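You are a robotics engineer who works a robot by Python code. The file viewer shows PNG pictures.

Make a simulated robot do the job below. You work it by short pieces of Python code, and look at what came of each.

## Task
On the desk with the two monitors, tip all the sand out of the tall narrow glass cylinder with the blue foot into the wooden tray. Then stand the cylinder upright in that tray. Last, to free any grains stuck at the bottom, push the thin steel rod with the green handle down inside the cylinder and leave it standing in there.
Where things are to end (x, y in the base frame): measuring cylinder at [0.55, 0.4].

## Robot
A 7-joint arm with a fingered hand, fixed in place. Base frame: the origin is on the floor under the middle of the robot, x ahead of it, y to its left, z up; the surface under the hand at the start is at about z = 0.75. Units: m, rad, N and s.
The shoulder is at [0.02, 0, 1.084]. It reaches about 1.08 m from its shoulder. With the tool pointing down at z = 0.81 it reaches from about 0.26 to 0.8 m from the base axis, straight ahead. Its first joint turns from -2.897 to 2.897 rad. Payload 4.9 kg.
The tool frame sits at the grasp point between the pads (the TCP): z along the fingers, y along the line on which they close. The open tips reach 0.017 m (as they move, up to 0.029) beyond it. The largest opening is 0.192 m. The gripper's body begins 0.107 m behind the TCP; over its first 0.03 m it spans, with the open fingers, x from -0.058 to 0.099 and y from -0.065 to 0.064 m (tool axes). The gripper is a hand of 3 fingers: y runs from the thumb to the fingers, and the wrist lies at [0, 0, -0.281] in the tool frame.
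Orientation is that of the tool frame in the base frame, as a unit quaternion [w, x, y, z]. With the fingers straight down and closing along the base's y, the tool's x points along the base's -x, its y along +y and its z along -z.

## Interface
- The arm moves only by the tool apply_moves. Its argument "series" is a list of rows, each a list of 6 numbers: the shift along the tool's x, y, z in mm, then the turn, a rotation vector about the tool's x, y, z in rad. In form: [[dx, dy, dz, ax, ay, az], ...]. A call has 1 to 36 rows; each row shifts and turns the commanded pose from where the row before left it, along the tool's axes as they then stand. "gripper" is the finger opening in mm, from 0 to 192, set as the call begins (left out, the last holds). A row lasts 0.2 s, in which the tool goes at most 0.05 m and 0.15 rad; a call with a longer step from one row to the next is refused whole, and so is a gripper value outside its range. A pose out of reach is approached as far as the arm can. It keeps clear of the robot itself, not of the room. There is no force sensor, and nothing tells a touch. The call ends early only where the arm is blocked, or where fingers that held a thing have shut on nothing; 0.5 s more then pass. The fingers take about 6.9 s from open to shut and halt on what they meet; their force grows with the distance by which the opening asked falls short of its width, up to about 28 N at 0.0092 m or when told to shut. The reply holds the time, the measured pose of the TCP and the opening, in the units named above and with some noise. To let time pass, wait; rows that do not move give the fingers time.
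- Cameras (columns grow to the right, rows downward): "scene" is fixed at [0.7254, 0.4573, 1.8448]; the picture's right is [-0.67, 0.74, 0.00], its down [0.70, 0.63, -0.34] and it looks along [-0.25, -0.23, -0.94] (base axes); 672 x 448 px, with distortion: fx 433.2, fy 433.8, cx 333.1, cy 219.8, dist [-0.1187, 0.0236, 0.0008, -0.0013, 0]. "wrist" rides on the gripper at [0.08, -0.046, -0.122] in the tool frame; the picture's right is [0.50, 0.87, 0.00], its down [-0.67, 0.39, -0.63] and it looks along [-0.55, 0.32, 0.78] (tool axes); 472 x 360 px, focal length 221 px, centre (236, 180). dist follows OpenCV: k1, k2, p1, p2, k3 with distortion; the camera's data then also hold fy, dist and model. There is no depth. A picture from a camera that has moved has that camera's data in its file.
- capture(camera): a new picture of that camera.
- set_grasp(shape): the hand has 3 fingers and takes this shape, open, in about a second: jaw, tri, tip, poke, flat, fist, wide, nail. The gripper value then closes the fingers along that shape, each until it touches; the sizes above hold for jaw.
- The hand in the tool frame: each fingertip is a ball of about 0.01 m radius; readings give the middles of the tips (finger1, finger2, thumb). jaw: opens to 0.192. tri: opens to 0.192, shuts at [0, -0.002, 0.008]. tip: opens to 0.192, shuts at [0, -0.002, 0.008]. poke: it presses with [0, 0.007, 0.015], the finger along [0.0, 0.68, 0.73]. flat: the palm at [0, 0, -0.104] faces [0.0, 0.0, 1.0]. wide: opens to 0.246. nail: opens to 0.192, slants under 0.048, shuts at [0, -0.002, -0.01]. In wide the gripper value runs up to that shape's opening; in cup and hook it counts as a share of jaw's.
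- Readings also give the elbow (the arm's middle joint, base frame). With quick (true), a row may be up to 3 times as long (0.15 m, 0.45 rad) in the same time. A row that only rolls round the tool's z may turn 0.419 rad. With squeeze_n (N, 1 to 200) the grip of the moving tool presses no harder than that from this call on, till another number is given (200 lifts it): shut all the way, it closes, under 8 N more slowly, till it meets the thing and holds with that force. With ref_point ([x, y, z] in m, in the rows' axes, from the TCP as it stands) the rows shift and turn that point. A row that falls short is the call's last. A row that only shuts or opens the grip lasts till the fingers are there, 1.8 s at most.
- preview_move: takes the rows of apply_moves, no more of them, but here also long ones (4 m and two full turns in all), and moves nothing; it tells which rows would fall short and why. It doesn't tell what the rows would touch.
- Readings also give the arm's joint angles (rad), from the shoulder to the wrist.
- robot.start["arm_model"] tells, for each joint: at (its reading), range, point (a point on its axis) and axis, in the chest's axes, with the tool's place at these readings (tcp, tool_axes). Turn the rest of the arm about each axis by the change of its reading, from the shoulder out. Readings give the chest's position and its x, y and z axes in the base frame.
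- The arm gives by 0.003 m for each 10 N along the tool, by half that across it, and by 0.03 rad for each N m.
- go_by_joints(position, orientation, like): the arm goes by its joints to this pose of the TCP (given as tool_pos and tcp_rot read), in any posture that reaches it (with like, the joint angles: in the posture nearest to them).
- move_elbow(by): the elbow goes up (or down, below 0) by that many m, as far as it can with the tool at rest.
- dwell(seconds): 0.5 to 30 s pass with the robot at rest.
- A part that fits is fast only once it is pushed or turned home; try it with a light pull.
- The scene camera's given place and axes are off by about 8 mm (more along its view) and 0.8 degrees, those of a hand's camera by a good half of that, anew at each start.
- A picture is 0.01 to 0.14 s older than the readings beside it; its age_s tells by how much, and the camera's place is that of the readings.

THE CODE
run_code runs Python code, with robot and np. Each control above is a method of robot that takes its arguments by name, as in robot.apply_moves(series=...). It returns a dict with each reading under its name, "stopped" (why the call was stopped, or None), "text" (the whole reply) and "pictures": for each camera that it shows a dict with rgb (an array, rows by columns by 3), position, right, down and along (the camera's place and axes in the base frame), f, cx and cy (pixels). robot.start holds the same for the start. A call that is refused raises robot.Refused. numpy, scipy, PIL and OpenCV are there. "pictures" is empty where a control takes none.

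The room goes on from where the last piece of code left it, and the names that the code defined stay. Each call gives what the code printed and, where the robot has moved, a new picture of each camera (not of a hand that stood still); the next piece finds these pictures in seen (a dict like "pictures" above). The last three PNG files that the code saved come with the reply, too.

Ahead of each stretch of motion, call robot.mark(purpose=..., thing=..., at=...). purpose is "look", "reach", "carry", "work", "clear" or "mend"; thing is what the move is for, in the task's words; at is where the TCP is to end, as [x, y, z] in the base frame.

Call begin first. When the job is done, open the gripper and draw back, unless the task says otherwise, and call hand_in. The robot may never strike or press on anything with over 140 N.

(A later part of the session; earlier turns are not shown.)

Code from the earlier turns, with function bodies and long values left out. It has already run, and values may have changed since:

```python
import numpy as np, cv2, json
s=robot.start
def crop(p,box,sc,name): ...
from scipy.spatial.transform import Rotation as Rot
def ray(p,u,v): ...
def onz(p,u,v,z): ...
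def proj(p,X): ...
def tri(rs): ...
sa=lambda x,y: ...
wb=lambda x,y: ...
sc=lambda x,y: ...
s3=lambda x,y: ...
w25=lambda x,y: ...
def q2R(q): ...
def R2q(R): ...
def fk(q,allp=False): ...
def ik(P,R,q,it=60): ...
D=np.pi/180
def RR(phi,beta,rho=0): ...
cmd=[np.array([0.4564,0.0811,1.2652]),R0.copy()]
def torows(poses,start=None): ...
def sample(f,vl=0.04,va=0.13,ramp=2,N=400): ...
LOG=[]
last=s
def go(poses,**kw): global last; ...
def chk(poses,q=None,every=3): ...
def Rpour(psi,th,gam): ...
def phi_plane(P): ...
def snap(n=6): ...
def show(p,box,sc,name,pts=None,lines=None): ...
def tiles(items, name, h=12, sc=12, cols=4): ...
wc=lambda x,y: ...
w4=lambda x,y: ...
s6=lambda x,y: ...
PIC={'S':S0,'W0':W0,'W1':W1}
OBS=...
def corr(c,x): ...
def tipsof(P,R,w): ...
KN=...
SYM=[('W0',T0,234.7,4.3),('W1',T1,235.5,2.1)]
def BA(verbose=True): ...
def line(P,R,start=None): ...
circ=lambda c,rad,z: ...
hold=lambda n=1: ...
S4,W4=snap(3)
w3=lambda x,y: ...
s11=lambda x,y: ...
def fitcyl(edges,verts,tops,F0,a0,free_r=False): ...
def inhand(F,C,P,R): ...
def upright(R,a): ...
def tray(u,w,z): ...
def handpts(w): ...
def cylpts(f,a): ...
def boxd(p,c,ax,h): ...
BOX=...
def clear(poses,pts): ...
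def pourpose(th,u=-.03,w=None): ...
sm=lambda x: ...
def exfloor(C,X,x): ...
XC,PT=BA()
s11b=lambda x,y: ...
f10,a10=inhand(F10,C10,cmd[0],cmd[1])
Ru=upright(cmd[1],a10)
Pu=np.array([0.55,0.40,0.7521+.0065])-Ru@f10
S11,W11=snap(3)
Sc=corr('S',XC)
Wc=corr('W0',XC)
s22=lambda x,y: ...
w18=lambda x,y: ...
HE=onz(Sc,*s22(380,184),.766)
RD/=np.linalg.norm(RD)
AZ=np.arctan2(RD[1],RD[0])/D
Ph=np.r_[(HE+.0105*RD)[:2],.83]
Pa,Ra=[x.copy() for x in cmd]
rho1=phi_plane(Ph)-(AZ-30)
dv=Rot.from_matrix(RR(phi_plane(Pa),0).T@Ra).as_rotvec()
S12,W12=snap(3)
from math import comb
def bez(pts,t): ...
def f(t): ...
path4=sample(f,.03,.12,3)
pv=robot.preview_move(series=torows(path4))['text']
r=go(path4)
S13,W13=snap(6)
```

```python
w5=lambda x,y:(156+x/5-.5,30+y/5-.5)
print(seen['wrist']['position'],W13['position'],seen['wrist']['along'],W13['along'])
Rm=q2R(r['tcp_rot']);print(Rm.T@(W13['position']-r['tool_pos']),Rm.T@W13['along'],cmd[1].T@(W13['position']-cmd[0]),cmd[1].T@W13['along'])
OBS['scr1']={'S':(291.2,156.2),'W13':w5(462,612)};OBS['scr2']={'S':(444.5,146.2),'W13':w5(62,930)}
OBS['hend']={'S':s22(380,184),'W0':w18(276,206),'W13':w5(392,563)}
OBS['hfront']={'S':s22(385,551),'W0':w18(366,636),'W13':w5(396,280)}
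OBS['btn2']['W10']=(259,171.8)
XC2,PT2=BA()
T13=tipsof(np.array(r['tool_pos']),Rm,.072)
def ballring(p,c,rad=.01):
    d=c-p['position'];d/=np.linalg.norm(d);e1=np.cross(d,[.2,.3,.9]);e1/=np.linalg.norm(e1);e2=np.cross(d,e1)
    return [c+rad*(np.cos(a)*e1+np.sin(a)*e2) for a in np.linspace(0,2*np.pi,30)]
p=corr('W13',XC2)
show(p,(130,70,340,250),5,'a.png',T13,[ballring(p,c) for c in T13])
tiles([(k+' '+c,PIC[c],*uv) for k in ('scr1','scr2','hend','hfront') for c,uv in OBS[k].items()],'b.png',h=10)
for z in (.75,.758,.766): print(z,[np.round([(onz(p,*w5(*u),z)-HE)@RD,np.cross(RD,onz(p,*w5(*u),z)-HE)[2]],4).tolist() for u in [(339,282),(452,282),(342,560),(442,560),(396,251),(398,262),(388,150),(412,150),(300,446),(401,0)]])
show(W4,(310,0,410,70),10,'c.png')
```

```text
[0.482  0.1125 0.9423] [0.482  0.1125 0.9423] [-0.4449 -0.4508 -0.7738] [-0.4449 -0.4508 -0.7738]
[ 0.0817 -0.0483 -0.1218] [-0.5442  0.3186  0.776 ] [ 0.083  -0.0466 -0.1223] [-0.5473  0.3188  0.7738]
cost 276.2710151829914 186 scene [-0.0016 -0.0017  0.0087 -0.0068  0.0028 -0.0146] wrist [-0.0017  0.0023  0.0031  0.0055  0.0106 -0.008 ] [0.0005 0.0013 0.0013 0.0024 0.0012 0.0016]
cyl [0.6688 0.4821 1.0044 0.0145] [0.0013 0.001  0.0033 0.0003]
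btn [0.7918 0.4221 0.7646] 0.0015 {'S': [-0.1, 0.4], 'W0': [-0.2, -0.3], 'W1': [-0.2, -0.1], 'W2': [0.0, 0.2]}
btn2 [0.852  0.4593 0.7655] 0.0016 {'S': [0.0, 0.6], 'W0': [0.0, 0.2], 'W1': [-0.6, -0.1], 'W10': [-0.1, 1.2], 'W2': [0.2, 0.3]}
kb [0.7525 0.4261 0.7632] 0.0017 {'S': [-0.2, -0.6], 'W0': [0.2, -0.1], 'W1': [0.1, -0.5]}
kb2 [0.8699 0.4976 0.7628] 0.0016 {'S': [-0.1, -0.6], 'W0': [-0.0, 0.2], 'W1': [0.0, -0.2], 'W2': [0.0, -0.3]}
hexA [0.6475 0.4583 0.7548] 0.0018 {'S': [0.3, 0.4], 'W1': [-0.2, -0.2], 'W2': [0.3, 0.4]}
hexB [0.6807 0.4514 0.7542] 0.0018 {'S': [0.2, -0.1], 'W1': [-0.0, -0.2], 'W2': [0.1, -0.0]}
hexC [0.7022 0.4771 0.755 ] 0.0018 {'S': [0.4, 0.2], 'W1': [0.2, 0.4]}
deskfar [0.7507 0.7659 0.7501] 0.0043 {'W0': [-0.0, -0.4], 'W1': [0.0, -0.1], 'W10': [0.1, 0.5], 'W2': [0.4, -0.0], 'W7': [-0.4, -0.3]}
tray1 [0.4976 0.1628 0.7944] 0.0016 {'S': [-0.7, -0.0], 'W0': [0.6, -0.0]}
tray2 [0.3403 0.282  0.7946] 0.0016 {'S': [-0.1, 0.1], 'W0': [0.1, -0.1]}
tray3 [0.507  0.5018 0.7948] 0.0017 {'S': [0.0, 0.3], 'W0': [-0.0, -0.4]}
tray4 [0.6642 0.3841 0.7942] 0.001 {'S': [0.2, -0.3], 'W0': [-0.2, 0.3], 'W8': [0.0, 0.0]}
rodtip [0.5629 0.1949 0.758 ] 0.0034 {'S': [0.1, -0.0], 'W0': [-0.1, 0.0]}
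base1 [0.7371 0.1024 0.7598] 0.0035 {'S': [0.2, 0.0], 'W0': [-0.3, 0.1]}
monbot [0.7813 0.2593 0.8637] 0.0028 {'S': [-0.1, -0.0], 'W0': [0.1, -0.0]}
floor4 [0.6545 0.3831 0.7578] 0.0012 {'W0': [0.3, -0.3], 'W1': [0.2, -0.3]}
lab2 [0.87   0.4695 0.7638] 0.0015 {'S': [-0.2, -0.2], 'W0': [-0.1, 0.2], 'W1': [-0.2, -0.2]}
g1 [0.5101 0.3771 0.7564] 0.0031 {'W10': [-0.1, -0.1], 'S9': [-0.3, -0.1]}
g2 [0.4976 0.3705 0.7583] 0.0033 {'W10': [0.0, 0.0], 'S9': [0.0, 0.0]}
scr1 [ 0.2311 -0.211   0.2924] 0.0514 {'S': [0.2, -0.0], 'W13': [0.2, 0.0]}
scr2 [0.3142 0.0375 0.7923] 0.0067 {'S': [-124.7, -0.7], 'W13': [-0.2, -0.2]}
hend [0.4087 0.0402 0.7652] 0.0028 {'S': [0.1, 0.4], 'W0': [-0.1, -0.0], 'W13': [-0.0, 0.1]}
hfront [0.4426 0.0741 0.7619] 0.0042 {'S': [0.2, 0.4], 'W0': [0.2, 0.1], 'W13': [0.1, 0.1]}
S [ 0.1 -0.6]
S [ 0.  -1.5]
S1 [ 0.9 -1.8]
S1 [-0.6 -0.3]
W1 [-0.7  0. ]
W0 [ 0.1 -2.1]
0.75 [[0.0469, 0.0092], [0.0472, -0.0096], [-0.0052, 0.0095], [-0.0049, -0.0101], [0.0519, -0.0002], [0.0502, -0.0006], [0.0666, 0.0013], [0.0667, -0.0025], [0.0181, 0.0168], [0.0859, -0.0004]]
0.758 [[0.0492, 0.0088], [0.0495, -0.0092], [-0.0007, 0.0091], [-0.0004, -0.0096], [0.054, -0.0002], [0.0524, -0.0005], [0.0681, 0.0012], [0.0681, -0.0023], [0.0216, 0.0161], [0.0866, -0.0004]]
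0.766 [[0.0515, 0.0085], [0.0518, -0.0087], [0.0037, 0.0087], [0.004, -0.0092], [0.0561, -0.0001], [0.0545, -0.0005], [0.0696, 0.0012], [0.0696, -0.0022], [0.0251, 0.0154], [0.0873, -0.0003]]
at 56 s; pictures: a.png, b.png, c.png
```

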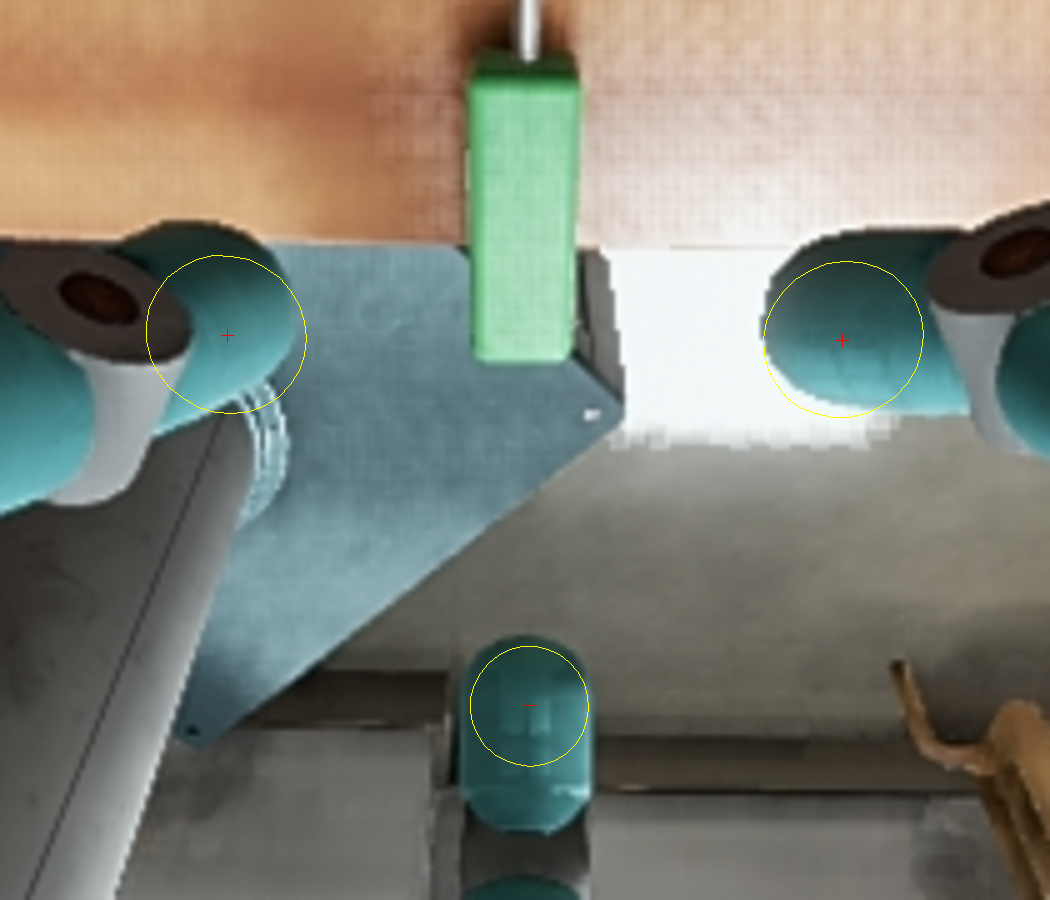

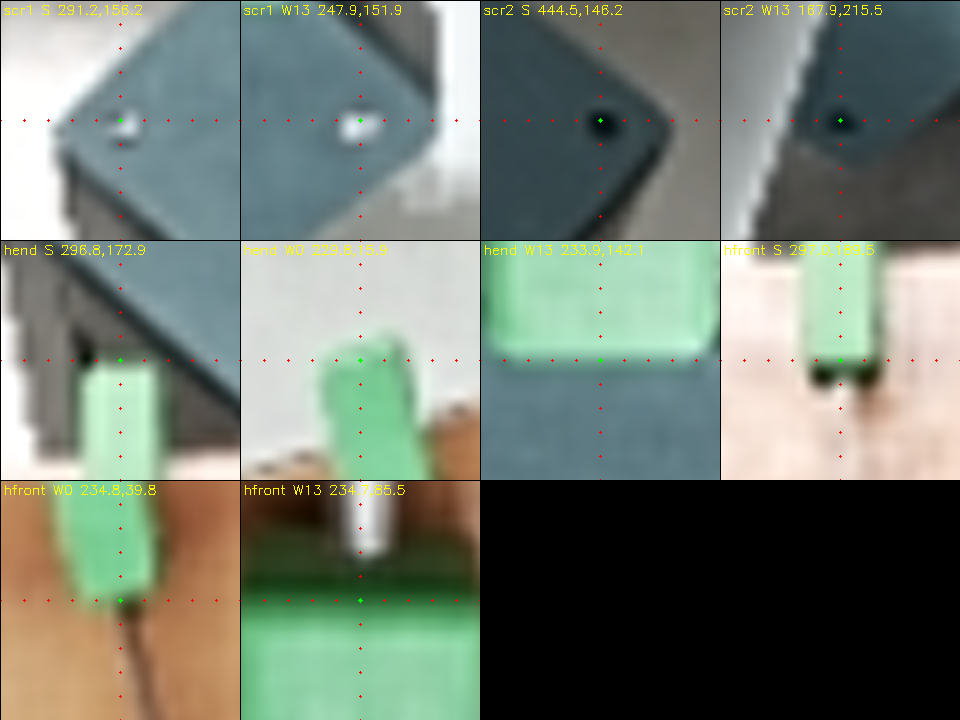

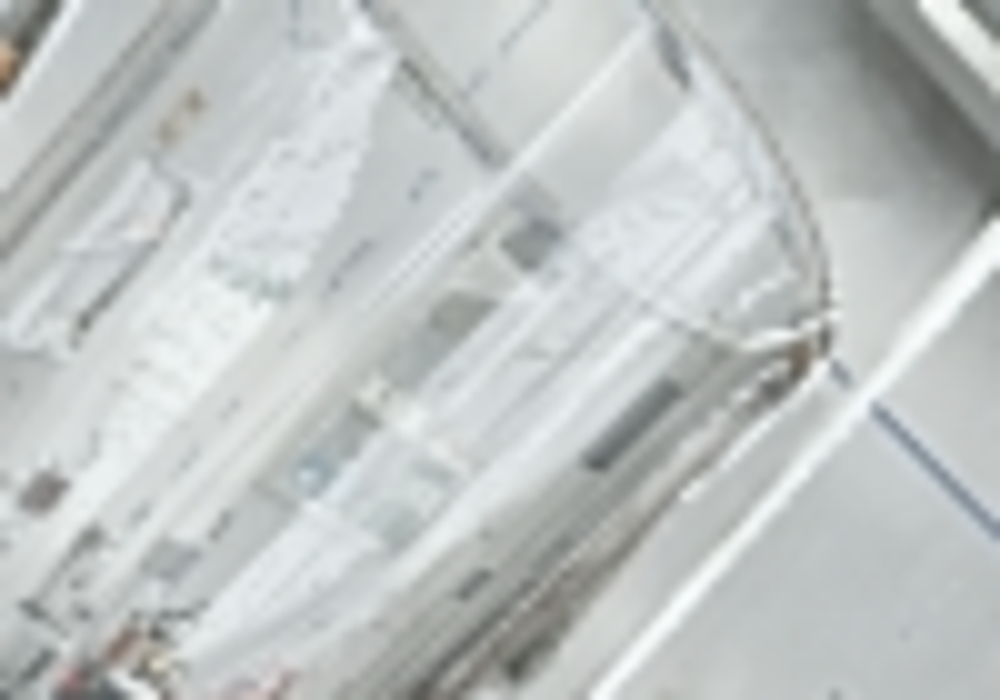

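```python
del OBS['scr2'];OBS['scr1']={'S':(291.6,156.6),'W13':(247.8,152.3)}
# fuse the noisy reported camera poses with the tool readings through the fixed mount
VIEW={'W0':s,'W1':LOG[0],'W2':LOG[1],'W3':LOG[2],'W4':LOG[3],'W5':LOG[5],'W6':LOG[7],'W7':LOG[8],'W8':LOG[9],'W10':LOG[13],'W11':LOG[14],'W12':LOG[15],'W13':LOG[16]}
RAW={k:PIC[k] for k in VIEW};camA=lambda p:np.stack([p['right'],p['down'],p['along']],1)
mp=np.array([q2R(v['tcp_rot']).T@(RAW[k]['position']-v['tool_pos']) for k,v in VIEW.items()]);mr=Rot.from_matrix([q2R(v['tcp_rot']).T@camA(RAW[k]) for k,v in VIEW.items()])
print(mp.mean(0),mp.std(0),(mr*mr.mean().inv()).as_rotvec().std(0));MP=np.array([.08,-.0462,-.122]);MR=mr.mean().as_matrix();print(MR.T)
print(np.array([fk(v['joint angles'])[0]-v['tool_pos'] for v in VIEW.values()]).T)
def fuse(p,v):
    Pk,Rk=fk(v['joint angles'])
    R=Rot.from_matrix([q2R(v['tcp_rot']),camA(p)@MR.T,Rk]).mean().as_matrix()
    P=(np.array(v['tool_pos'])+p['position']-R@MP+Pk)/3
    o=dict(p);o['position']=P+R@MP;o['right'],o['down'],o['along']=(R@MR).T;o['P'],o['R']=P,R;return o
for k,v in VIEW.items(): PIC[k]=fuse(RAW[k],v)
T0=tipsof(PIC['W0']['P'],PIC['W0']['R'],.192);T1=tipsof(PIC['W1']['P'],PIC['W1']['R'],.0998)
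KN[:]=[('S',T0[0],(335.5,63.3),2),('S',T0[1],(254.8,134.5),2),('S1',T1[0],s6(243,616),1.5),('S1',T1[2],s6(503,621),1.5),('W1',T1[1],(234.6,220.5),np.array([.7,2])),('W0',T0[1],(233.8,251),np.array([.7,3]))]
SYM[:]=[('W0',T0,234.7,4.3),('W1',T1,235.5,2.1)]
XC,PT=BA()
p=corr('W13',XC);RT=np.array([.866,-.5,0]);LT=np.array([.5,.866,0])
for u in [(392,563),(396,280)]:
    x=p['R'].T@(onz(p,*w5(*u),.767)-p['P']);print(x@RT,x@LT,x[2])
print(p['P']-cmd[0])
```

```text
[ 0.0805 -0.0467 -0.1215] [0.001  0.0011 0.0008] [0.0016 0.0016 0.0015]
[[ 0.5003  0.8659 -0.0004]
 [-0.6719  0.3879 -0.631 ]
 [-0.5462  0.316   0.7758]]
[[ 0.0008 -0.0003 -0.0002 -0.0015 -0.0004 -0.0009 -0.0003  0.0005  0.0002 -0.0003  0.0008 -0.0001 -0.0001]
 [ 0.0006 -0.0009 -0.0008 -0.0002 -0.0003  0.0008  0.0007  0.0004  0.0001 -0.0003 -0.0005 -0.0002  0.0005]
 [ 0.0012  0.0002  0.0011  0.     -0.      0.0002  0.0022  0.0024  0.0002  0.0005  0.0007 -0.0005 -0.0004]]
cost 23.67496506919524 182 scene [-0.0012 -0.001   0.009  -0.0059  0.0025 -0.0137] wrist [-0.0011  0.0017  0.0031  0.0046  0.0094 -0.0085] [0.0005 0.0013 0.0012 0.0022 0.0011 0.0015]
cyl [0.6687 0.4819 1.0039 0.0145] [0.0014 0.001  0.0033 0.0003]
btn [0.7917 0.4216 0.7642] 0.0015 {'S': [-0.1, 0.4], 'W0': [-0.2, -0.4], 'W1': [-0.1, -0.1], 'W2': [-0.0, 0.2]}
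btn2 [0.8518 0.4587 0.7652] 0.0016 {'S': [0.0, 0.6], 'W0': [0.0, 0.2], 'W1': [-0.4, -0.1], 'W10': [-0.2, 1.2], 'W2': [0.2, 0.3]}
kb [0.7523 0.4257 0.7627] 0.0017 {'S': [-0.2, -0.5], 'W0': [0.2, -0.1], 'W1': [0.1, -0.5]}
kb2 [0.8698 0.4972 0.7623] 0.0016 {'S': [-0.1, -0.5], 'W0': [-0.0, 0.1], 'W1': [0.2, -0.2], 'W2': [-0.0, -0.3]}
hexA [0.6474 0.4579 0.7544] 0.0018 {'S': [0.3, 0.4], 'W1': [-0.1, -0.1], 'W2': [0.3, 0.4]}
hexB [0.6805 0.451  0.7538] 0.0018 {'S': [0.2, -0.1], 'W1': [0.1, -0.2], 'W2': [0.0, -0.0]}
hexC [0.702  0.4767 0.7546] 0.0018 {'S': [0.5, 0.2], 'W1': [0.2, 0.4]}
deskfar [0.749  0.7636 0.7511] 0.0045 {'W0': [0.0, -0.5], 'W1': [0.1, -0.4], 'W10': [-0.3, 0.4], 'W2': [0.1, -0.1], 'W7': [0.1, 0.0]}
tray1 [0.4971 0.1623 0.794 ] 0.0016 {'S': [-0.6, -0.1], 'W0': [0.7, 0.0]}
tray2 [0.3397 0.2815 0.7941] 0.0016 {'S': [-0.1, -0.0], 'W0': [0.1, 0.0]}
tray3 [0.5067 0.5015 0.7943] 0.0016 {'S': [0.1, 0.3], 'W0': [-0.1, -0.2]}
tray4 [0.6639 0.3839 0.7941] 0.001 {'S': [0.3, -0.3], 'W0': [-0.1, 0.4], 'W8': [-0.1, 0.1]}
rodtip [0.5625 0.1943 0.7572] 0.0034 {'S': [0.1, -0.0], 'W0': [-0.1, 0.0]}
base1 [0.7368 0.1018 0.7596] 0.0034 {'S': [0.2, 0.0], 'W0': [-0.2, 0.1]}
monbot [0.7811 0.2589 0.8635] 0.0028 {'S': [-0.1, -0.0], 'W0': [0.1, -0.0]}
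floor4 [0.6539 0.3826 0.7581] 0.0012 {'W0': [0.4, -0.2], 'W1': [0.2, -0.3]}
lab2 [0.8698 0.4691 0.7633] 0.0015 {'S': [-0.1, -0.2], 'W0': [-0.1, 0.1], 'W1': [-0.1, -0.2]}
g1 [0.5105 0.3763 0.7571] 0.0032 {'W10': [-0.1, -0.1], 'S9': [-0.5, -0.1]}
g2 [0.4979 0.3697 0.7593] 0.0033 {'W10': [-0.1, -0.0], 'S9': [-0.2, -0.1]}
scr1 [ 0.2456 -0.1893  0.3393] 0.0435 {'S': [0.2, -0.0], 'W13': [0.1, 0.0]}
hend [0.4082 0.0392 0.7655] 0.0027 {'S': [-0.0, 0.2], 'W0': [-0.2, 0.0], 'W13': [-0.1, 0.0]}
hfront [0.4419 0.073  0.7621] 0.0038 {'S': [0.0, 0.1], 'W0': [0.1, 0.0], 'W13': [0.0, 0.0]}
S [ 0.  -0.3]
S [-0.1 -1.1]
S1 [ 0.9 -1.3]
S1 [-0.6 -0.1]
W1 [-0.4 -0.8]
W0 [-0.  -0.9]
-0.008547198856705737 -0.0008446286553445932 0.05365480193704488
0.039796345615317745 -0.0006409988954824325 0.0534848042007343
[ 0.0016 -0.0005  0.0006]
at 56 s; pictures: none, as the robot has not moved
```

```python
Pg=cmd[0]+cmd[1]@(0.0018*RT-0.0006*LT);Pg[2]=0.7705
r=go(sample(line(Pg,cmd[1]),0.012,0.1),gripper=44)
def snapf(name,n=4):
    S,W=snap(n);PIC['S'+name]=S;PIC['W'+name]=fuse(W,last);return corr('S'+name,XC),corr('W'+name,XC)
Sx,Wx=snapf('14')
def boxlines(E,A,L=.048,h=.00875):
    # E: centre of the end face, A: columns axis, side, side
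    sq=[(-1,-1),(1,-1),(1,1),(-1,1),(-1,-1)]
    c=lambda l,a,b:E+A@np.array([l,a*h,b*h])
    return [[c(l,a,b) for a,b in sq] for l in (0,L)]+[[c(0,a,b),c(L,a,b)] for a,b in sq[:4]]+[[c(L,0,0),c(.13,0,0)]]
HA=np.stack([RD,np.cross([0,0,1],RD),[0,0,1]],1)
T=Wx['P']+np.array(r['fingertips'])@Wx['R'].T
show(Wx,(150,60,320,240),5.5,'a.png',T,boxlines(np.array([.4087,.0399,.7587]),HA))
show(Sx,(265,150,335,220),12,'b.png',T)
print(T)
```

```text
t: 57.2
tool_pos: [0.4164, 0.0463, 0.7709]
tcp_rot: [-0.001, 0.991, 0.135, -0.003]
grip_width: 0.0434
shape: jaw
fingertips: [[0.0266, 0.0153, 0.008], [-0.0267, 0.0154, 0.0071], [0.0, -0.032, 0.0083]]
joint angles: [-0.291, 0.056, 0.534, 2.012, -0.002, 0.545, 1.593]
elbow: [0.157, 0.0408, 1.3936]
joints allow a turn about the tool's z of: [1.396, -4.538]
chest position: [-0.0002, -0.0005, 1.0838]
chest axes: [[1.0, 0.0, 0.0], [0.0, 1.0, 0.0], [0.0, 0.0, 1.0]]
stopped None pos err [ 0.0015 -0.0012  0.0004] rot err [0.0012 0.0062 0.0062]
taken
[[0.4462 0.0396 0.7628]
 [0.3948 0.0253 0.764 ]
 [0.4079 0.0781 0.7627]]
at 57 s; pictures: scene, wrist, a.png, b.png
```

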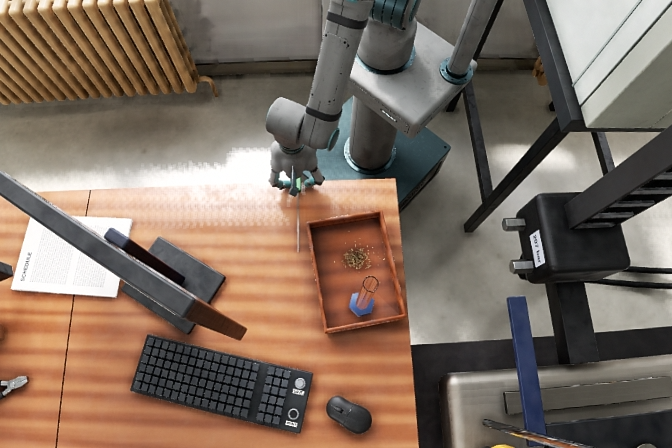

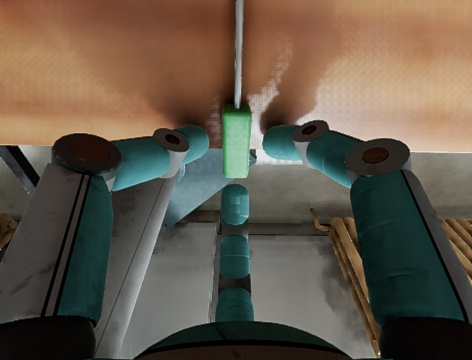

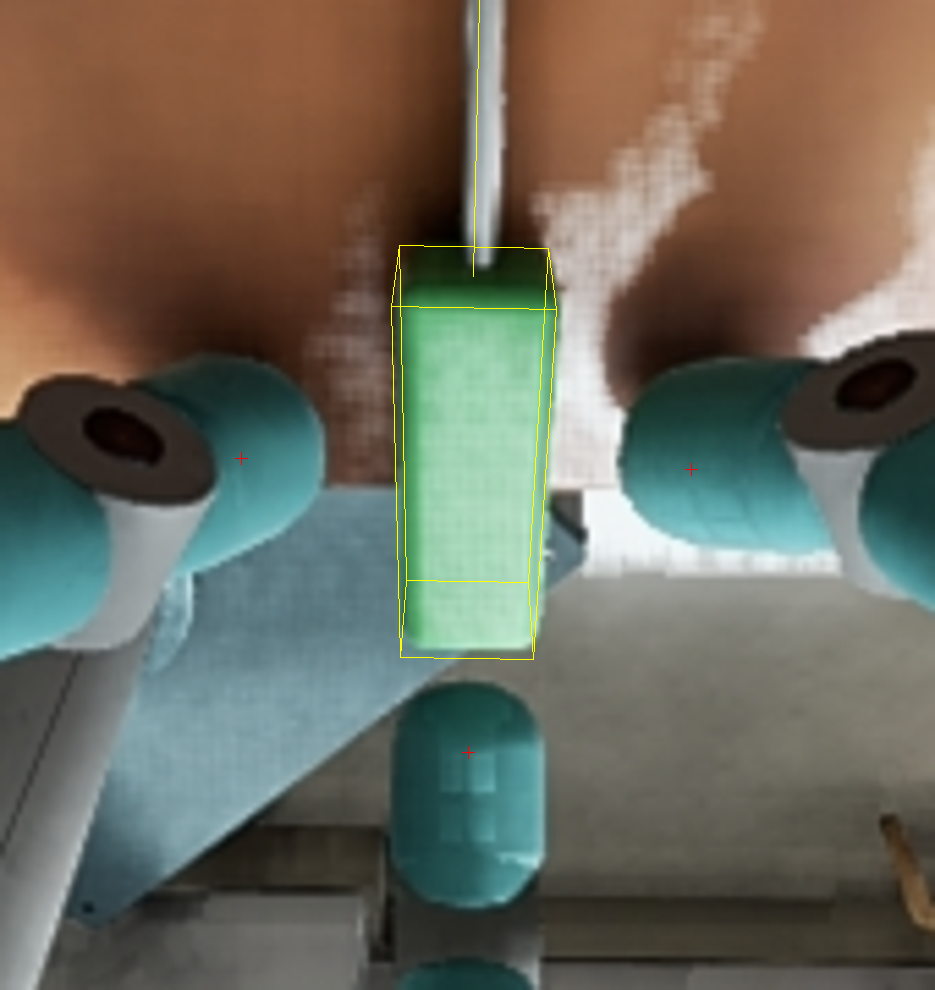

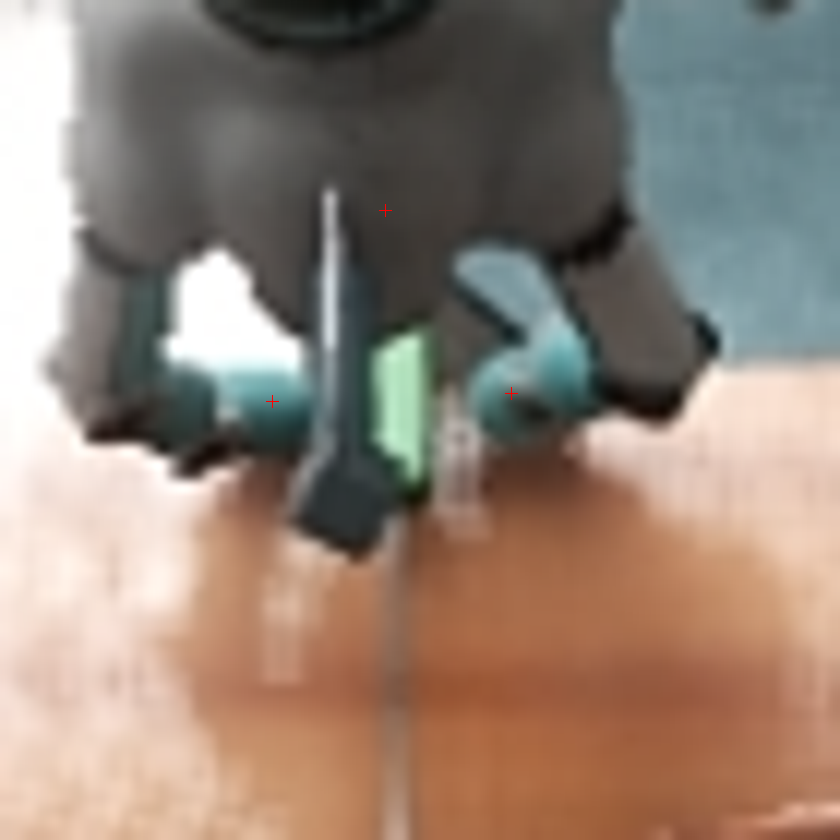

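```python
Pg=cmd[0]+cmd[1]@(0.0005*RT+0.0006*LT);Pg[2]=0.768
r=go([(Pg,cmd[1].copy())]*6,gripper=13,squeeze_n=7)
Sx,Wx=snapf('15')
T=Wx['P']+np.array(r['fingertips'])@Wx['R'].T
show(Wx,(150,60,320,240),5.5,'a.png',T,boxlines(np.array([.4087,.0399,.7587]),HA))
show(Sx,(255,150,345,260),8,'b.png',T)
print(T)
```

```text
t: 58.5
tool_pos: [0.4174, 0.0465, 0.7676]
tcp_rot: [-0.001, 0.991, 0.134, -0.003]
grip_width: 0.0213
shape: jaw
fingertips: [[0.0158, 0.01, 0.0067], [-0.0164, 0.0085, 0.007], [-0.0004, -0.0186, 0.0069]]
joint angles: [-0.29, 0.061, 0.536, 2.007, 0.0, 0.541, 1.59]
elbow: [0.1582, 0.0421, 1.3937]
joints allow a turn about the tool's z of: [1.396, -4.538]
chest position: [-0.0002, -0.0005, 1.0838]
chest axes: [[1.0, 0.0, 0.0], [0.0, 1.0, 0.0], [0.0, 0.0, 1.0]]
stopped None pos err [ 0.0017 -0.001  -0.0004] rot err [0.0012 0.0062 0.0042]
taken
[[0.4352 0.0421 0.7622]
 [0.4038 0.035  0.762 ]
 [0.412  0.0653 0.7621]]
at 59 s; pictures: scene, wrist, a.png, b.png
```

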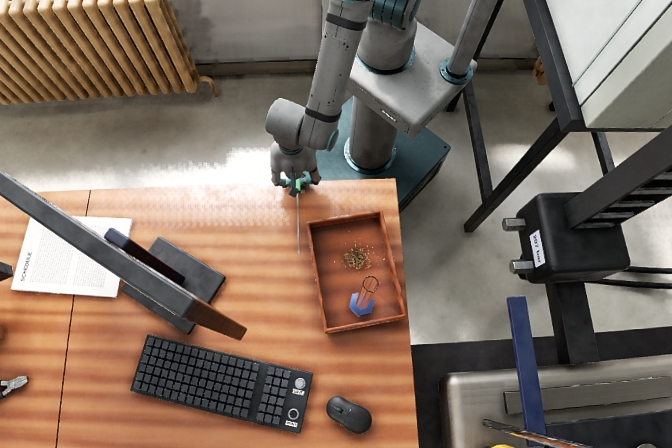

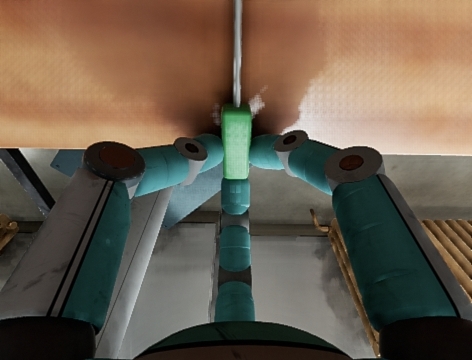

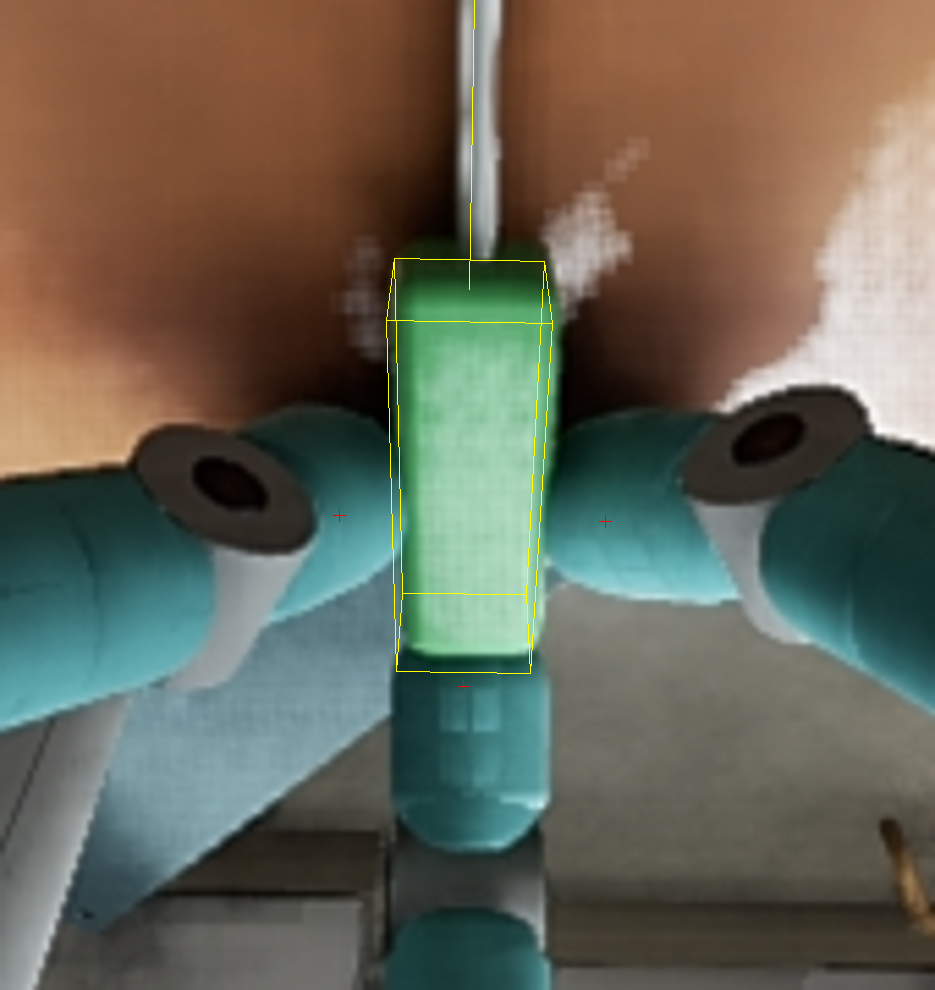

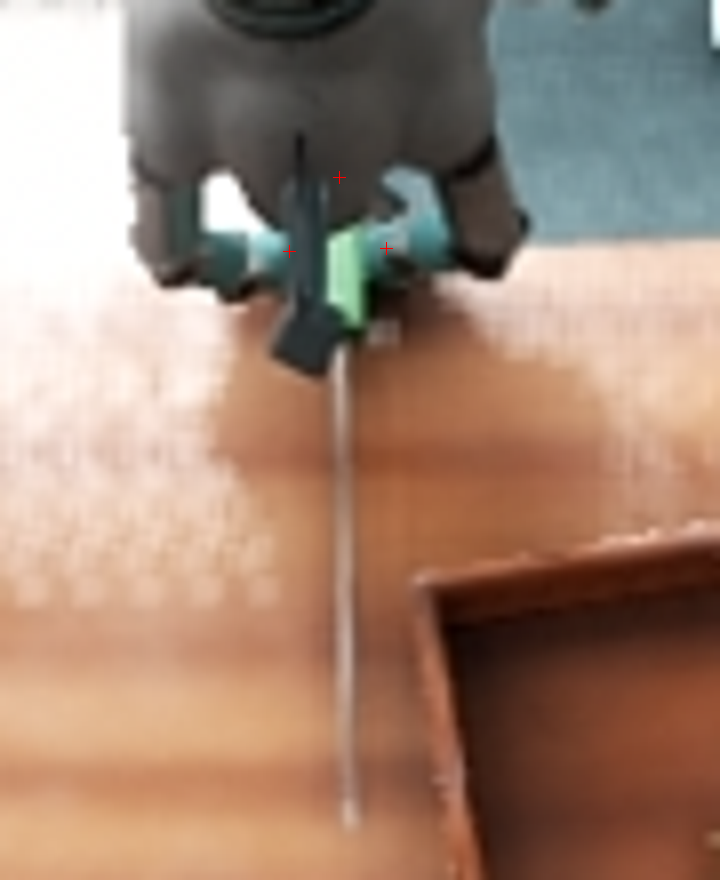

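```python
robot.mark(purpose="carry",thing="steel rod, to above the cylinder's mouth",at=[0.544,0.395,1.235])
r=go(sample(line(cmd[0]+[0,0,.045],cmd[1]),0.014,0.1))
Sx,Wx=snapf('16')
T=Wx['P']+np.array(r['fingertips'])@Wx['R'].T
show(Wx,(150,0,320,240),4.5,'a.png',T,boxlines(np.array([.4107,.0415,.7587+.045]),HA))
show(Sx,(255,150,345,260),8,'b.png',[PT['rodtip']+[.001,.001,.045]])
show(corr('W15',XC),(150,0,320,240),4.5,'c.png')
```

```text
t: 60.0
tool_pos: [0.4186, 0.048, 0.8137]
tcp_rot: [-0.001, 0.991, 0.135, -0.003]
grip_width: 0.0205
shape: jaw
fingertips: [[0.0168, 0.009, 0.0083], [-0.0164, 0.0085, 0.007], [0.0003, -0.0199, 0.0076]]
joint angles: [-0.29, -0.024, 0.485, 2.04, 0.0, 0.644, 1.592]
elbow: [0.1266, 0.0291, 1.4089]
joints allow a turn about the tool's z of: [1.396, -4.538]
chest position: [-0.0001, -0.0005, 1.0838]
chest axes: [[1.0, 0.0, -0.0001], [0.0, 1.0, 0.0], [0.0001, 0.0, 1.0]]
stopped None pos err [0.0029 0.0005 0.0007] rot err [0.0012 0.0062 0.0062]
taken
at 60 s; pictures: scene, wrist, a.png, b.png, c.png
```

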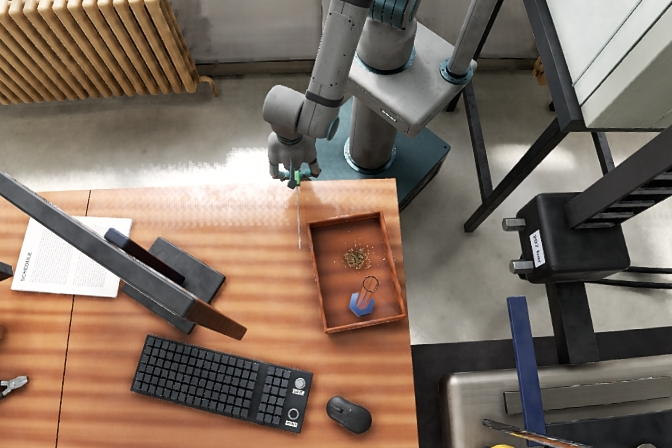

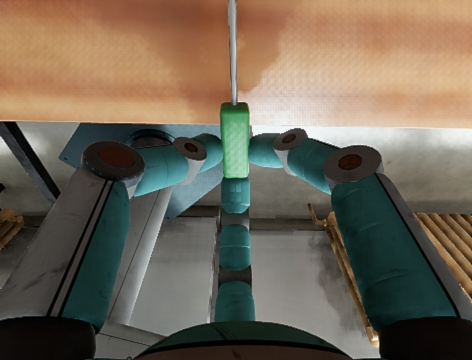

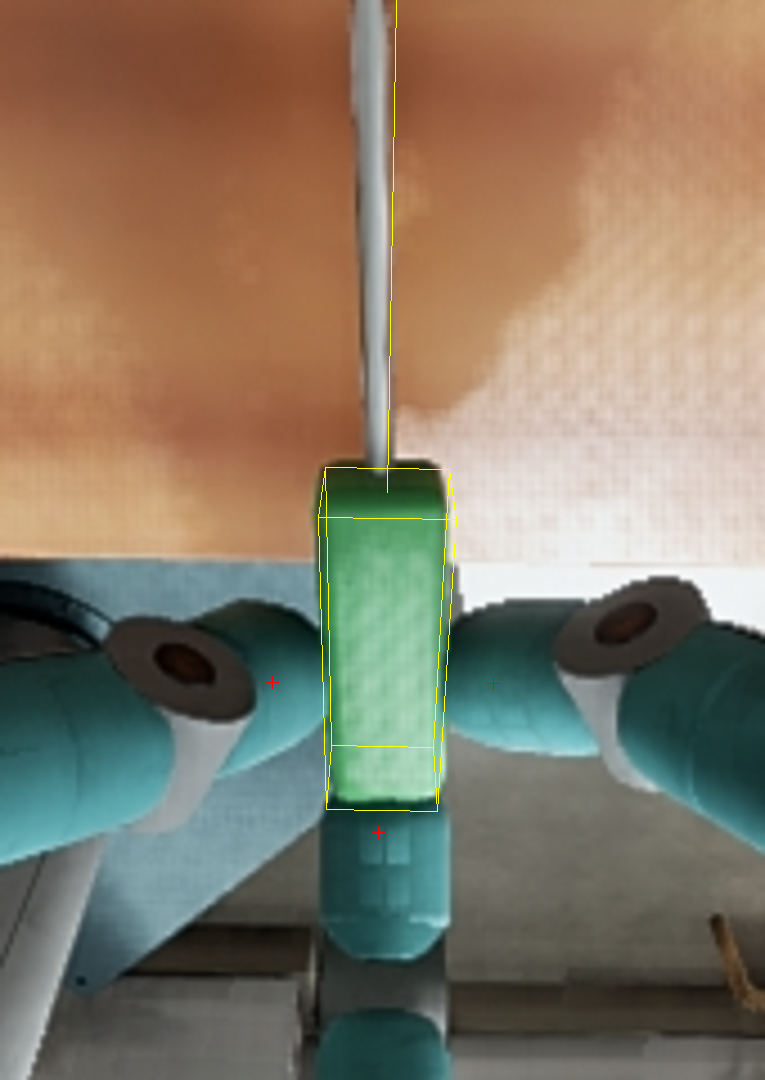

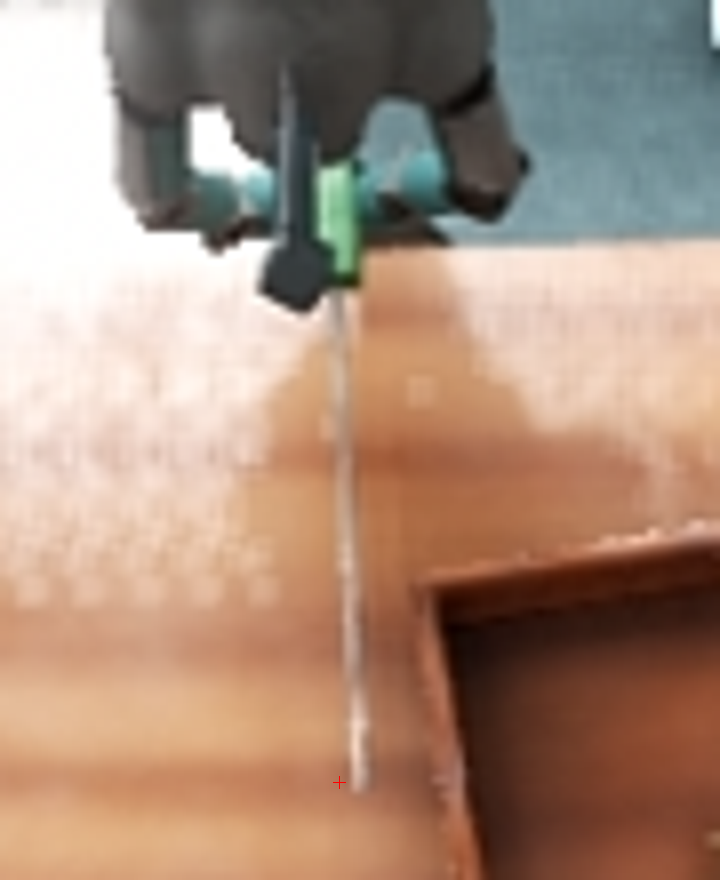

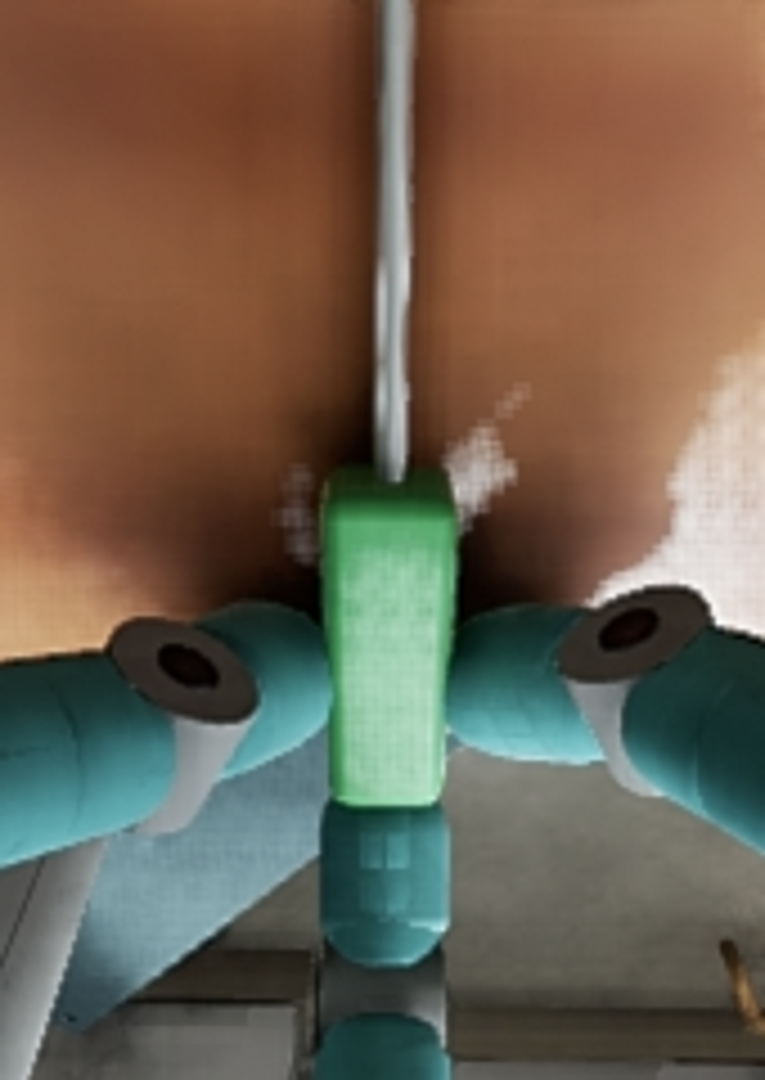

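```python
F12,C12=fitcyl([('W12',w3(*u)) for u in [(580,0),(490,152),(402,290),(265,502),(165,662),(830,5),(680,182),(528,368),(348,595),(228,748)]],
 [('W12',w3(*u)) for u in [(114,673),(49,752),(103,845),(212,846),(255,761)]]+[('S12',s11b(*u)) for u in [(315,520),(425,630),(570,583),(600,432)]],[('S12',s11b(561,266))],[.55,.40,.76],[0,0,1])
MOUTH=onz(corr('S12',XC),*s11b(561,266),1.011);print(MOUTH)
rodpts=[('rod',RT*t+[0,0,.01],.003) for t in np.linspace(.04,.21,10)]
Pa,Ra=[x.copy() for x in cmd];rho0=Rot.from_matrix(RR(phi_plane(Pa),90).T@Ra).as_rotvec()[2]/D
Rb=RR(43,0,-148.5);Pb=MOUTH+[0,0,.208+.022]-.011*Rb[:,2]
def f(t):
    p=bez([Pa,Pa+[0,.01,.16],Pb+[-.06,-.13,.0],Pb],t);k=sm(t)
    return p,RR(phi_plane(p),90*(1-k),rho0+(-148.5-rho0)*k)
path5=sample(f,.032,.125,3);print(len(path5));chk(path5);clear(path5,handpts(.021)+rodpts)
pv=robot.preview_move(series=torows(path5+[(Pb-[0,0,.21],path5[-1][1])]))['text'];print(pv);assert pv.startswith('every')
print(np.array([p+.21*R@RT for p,R in path5[::3]]))
```

```text
cost 6.5 foot [0.5518 0.4017 0.7617] axis [-0.0019 -0.0008  1.    ] r [0.015  0.0335]
[0.5515 0.4024 1.011 ]
32
0 [0.416 0.048 0.821] wrist [0.415 0.048 1.102] [-0.29 -0.04  0.48  2.05 -0.    0.65  1.6 ] 0.0
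3 [0.42  0.063 0.888] wrist [0.396 0.055 1.167] [-0.33 -0.2   0.41  2.12 -0.    0.72  1.45] 0.0
6 [0.428 0.089 0.949] wrist [0.362 0.063 1.222] [-0.38 -0.36  0.36  2.19 -0.    0.7   1.18] 0.0
9 [0.436 0.115 0.998] wrist [0.332 0.067 1.255] [-0.43 -0.48  0.32  2.25 -0.    0.63  0.9 ] 0.0
12 [0.445 0.142 1.041] wrist [0.307 0.071 1.275] [-0.48 -0.58  0.3   2.29 -0.    0.54  0.62] 0.0
15 [0.455 0.171 1.081] wrist [0.288 0.075 1.285] [-0.52 -0.64  0.29  2.32 -0.    0.42  0.34] 0.0
18 [0.466 0.202 1.118] wrist [0.276 0.082 1.286] [-0.57 -0.68  0.3   2.34 -0.    0.26  0.05] 0.0
21 [0.479 0.237 1.154] wrist [0.273 0.093 1.28 ] [-0.61 -0.69  0.32  2.34 -0.    0.07 -0.24] 0.0
24 [0.494 0.277 1.189] wrist [0.28  0.113 1.268] [-0.65 -0.67  0.39  2.28 -0.   -0.15 -0.54] 0.0
27 [0.515 0.328 1.222] wrist [0.301 0.148 1.252] [-0.7  -0.56  0.45  2.19 -0.   -0.4  -0.85] 0.0
30 [0.54  0.388 1.241] wrist [0.334 0.197 1.241] [-0.75 -0.4   0.49  2.03 -0.   -0.55 -1.02] 0.0
31 [0.543 0.395 1.241] wrist [0.338 0.203 1.241] [-0.75 -0.38  0.49  2.01 -0.   -0.55 -1.02] 0.0
{('rod', 'tray'): (0.024, 0), ('rod', 'cylinder'): (0.013, 30)}
every row is in reach
fingertips at the last pose, as now bent (base frame): [[0.539, 0.412, 1.022], [0.55, 0.399, 1.05], [0.562, 0.387, 1.021]]
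[[0.5633 0.1975 0.821 ]
 [0.5378 0.2361 0.9023]
 [0.481  0.2892 0.9812]
 [0.4194 0.3217 1.0293]
 [0.3647 0.3357 1.0521]
 [0.328  0.3359 1.0538]
 [0.3178 0.3292 1.0411]
 [0.339  0.3233 1.0236]
 [0.3912 0.3258 1.0125]
 [0.471  0.3467 1.0178]
 [0.5359 0.392  1.0308]]
at 60 s; pictures: scene, wrist
```

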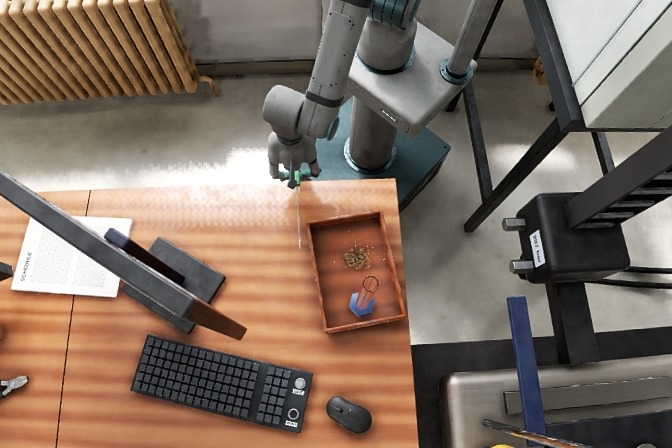

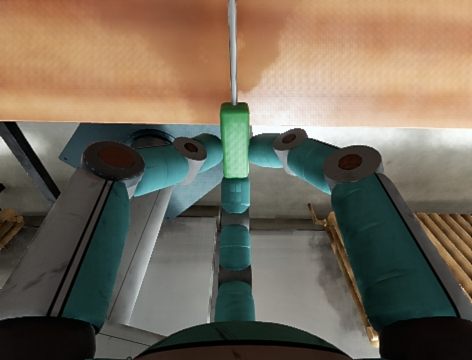

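```python
def f(t):
    p=bez([Pa,Pa+[0,.01,.16],Pb+[-.05,-.11,.05],Pb],t);k=sm(t)
    return p,RR(phi_plane(p),90*(1-k),rho0+(-148.5-rho0)*k)
path5=sample(f,.028,.125,3);print(len(path5));clear(path5,handpts(.021)+rodpts)
pv=robot.preview_move(series=torows(path5))['text'];assert pv.startswith('every')
r=go(path5)
Sx,Wx=snapf('17',6)
T=Wx['P']+np.array(r['fingertips'])@Wx['R'].T
show(Wx,(150,0,320,240),4.5,'a.png',T)
show(Sx,(345,225,415,305),12,'b.png',list(T)+[MOUTH+[0,0,z] for z in (0,.022,.19,.24)])
```

```text
32
{('f0', 'desk'): (0.049, 0), ('f1', 'desk'): (0.049, 0), ('f2', 'desk'): (0.049, 0), ('rod', 'tray'): (0.024, 0), ('rod', 'cylinder'): (0.013, 31)}
t: 66.8
tool_pos: [0.5452, 0.3938, 1.2406]
tcp_rot: [0.564, -0.071, 0.703, 0.428]
grip_width: 0.0208
shape: jaw
fingertips: [[0.0173, 0.009, 0.007], [-0.0164, 0.0085, 0.007], [0.0003, -0.0199, 0.0076]]
joint angles: [-0.747, -0.375, 0.485, 2.014, -0.007, -0.557, -1.016]
elbow: [0.0145, -0.0058, 1.4287]
joints allow a turn about the tool's z of: [4.014, -1.92]
chest position: [-0.0002, -0.0004, 1.0838]
chest axes: [[1.0, 0.0, 0.0], [0.0, 1.0, -0.0001], [0.0, 0.0001, 1.0]]
stopped None pos err [ 0.0017 -0.0011 -0.0004] rot err [ 0.0004 -0.0024 -0.0008]
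taken
at 67 s; pictures: scene, wrist, a.png, b.png
```

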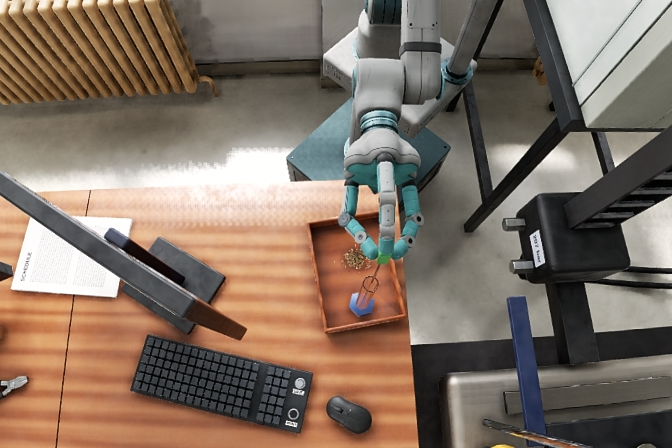

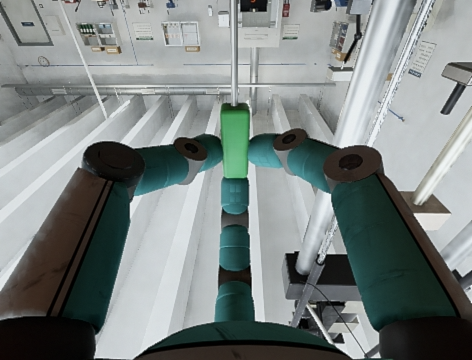

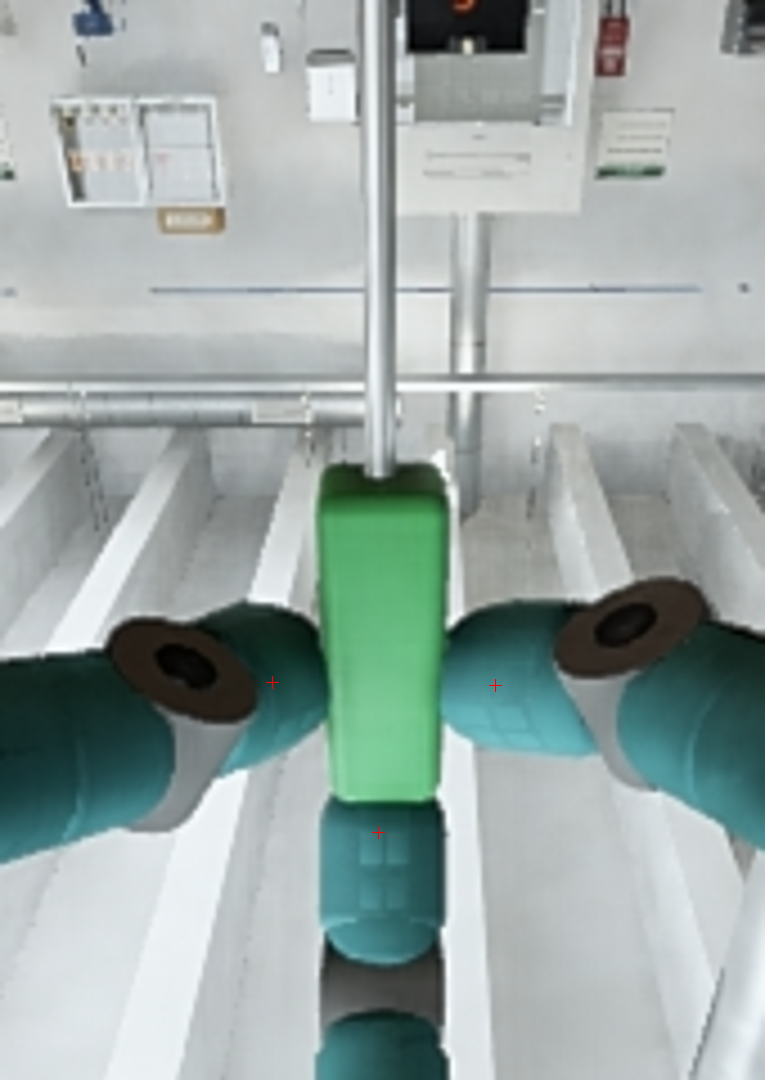

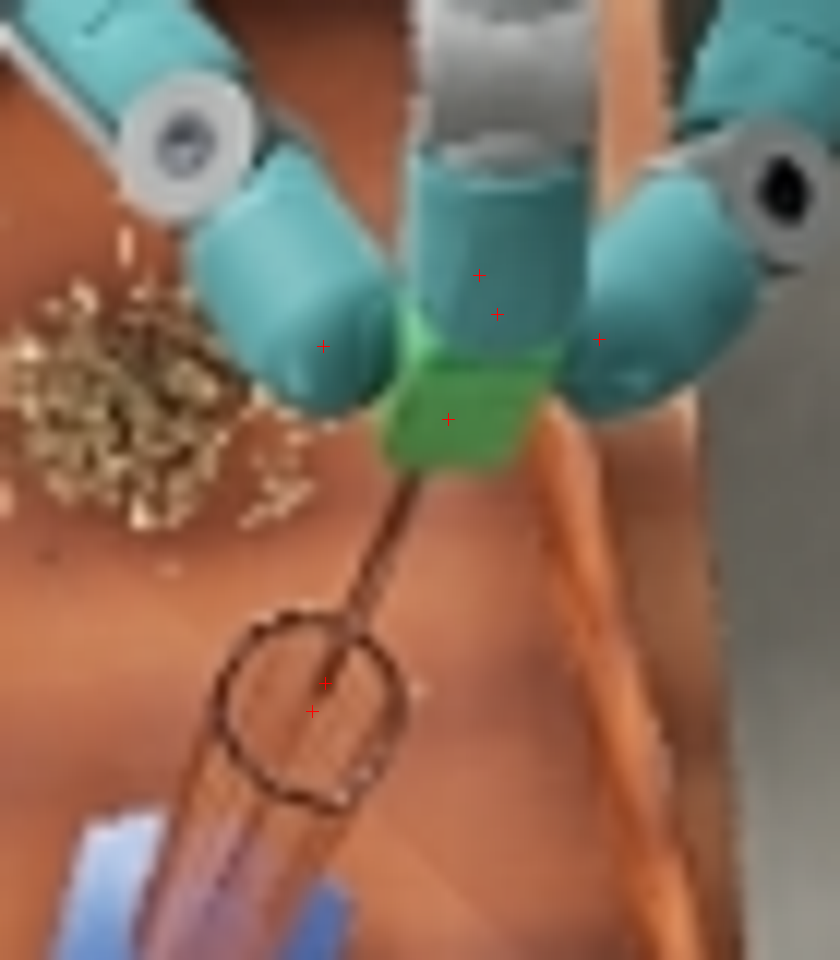

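```python
s12=lambda x,y:(345+x/12-.5,225+y/12-.5)
tip=onz(Sx,*s12(318,700),1.033);hb=onz(Sx,*s12(440,472),1.2015)-.008*cmd[1][:,2]
print(tip-MOUTH,hb-MOUTH)
ar=cmd[1].T@(hb-tip);ar/=np.linalg.norm(ar);hbT=cmd[1].T@(hb-cmd[0]);print(hbT)
Ru=upright(cmd[1],ar);Pu=MOUTH+[0,0,.009]-Ru@hbT
robot.mark(purpose="work",thing="push the steel rod down inside the cylinder",at=(Pu-[0,0,.02]).tolist())
Pa,Ra=[x.copy() for x in cmd];fl=line(Pu,Ru)
r=go(sample(lambda t:(fl(t)[0],fl(min(1,t*4))[1]),0.014,0.05,3))
Sx,Wx=snapf('18',8)
show(Wx,(190,60,280,190),8,'a.png',None,[circ(MOUTH,.0148,1.011)])
show(Wx,(190,60,280,190),8,'c.png')
show(Sx,(345,255,395,305),18,'b.png')
```

```text
[0.0027 0.001  0.022 ] [ 0.0001 -0.0017  0.1905]
[ 0.033  -0.0218  0.01  ]
t: 70.4
tool_pos: [0.5472, 0.3961, 1.0598]
tcp_rot: [0.556, -0.072, 0.711, 0.424]
grip_width: 0.0208
shape: jaw
fingertips: [[0.0173, 0.009, 0.007], [-0.0164, 0.0085, 0.007], [-0.0005, -0.0193, 0.0064]]
joint angles: [-0.75, -0.134, 0.705, 1.979, -0.002, -0.956, -1.019]
elbow: [0.0954, 0.0734, 1.3938]
joints allow a turn about the tool's z of: [4.014, -1.92]
chest position: [-0.0002, -0.0004, 1.0838]
chest axes: [[1.0, 0.0, 0.0], [0.0, 1.0, -0.0001], [0.0, 0.0001, 1.0]]
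stopped None pos err [ 0.0032 -0.0011  0.0001] rot err [0.0016 0.0011 0.0018]
taken
at 70 s; pictures: scene, wrist, a.png, c.png, b.png
```

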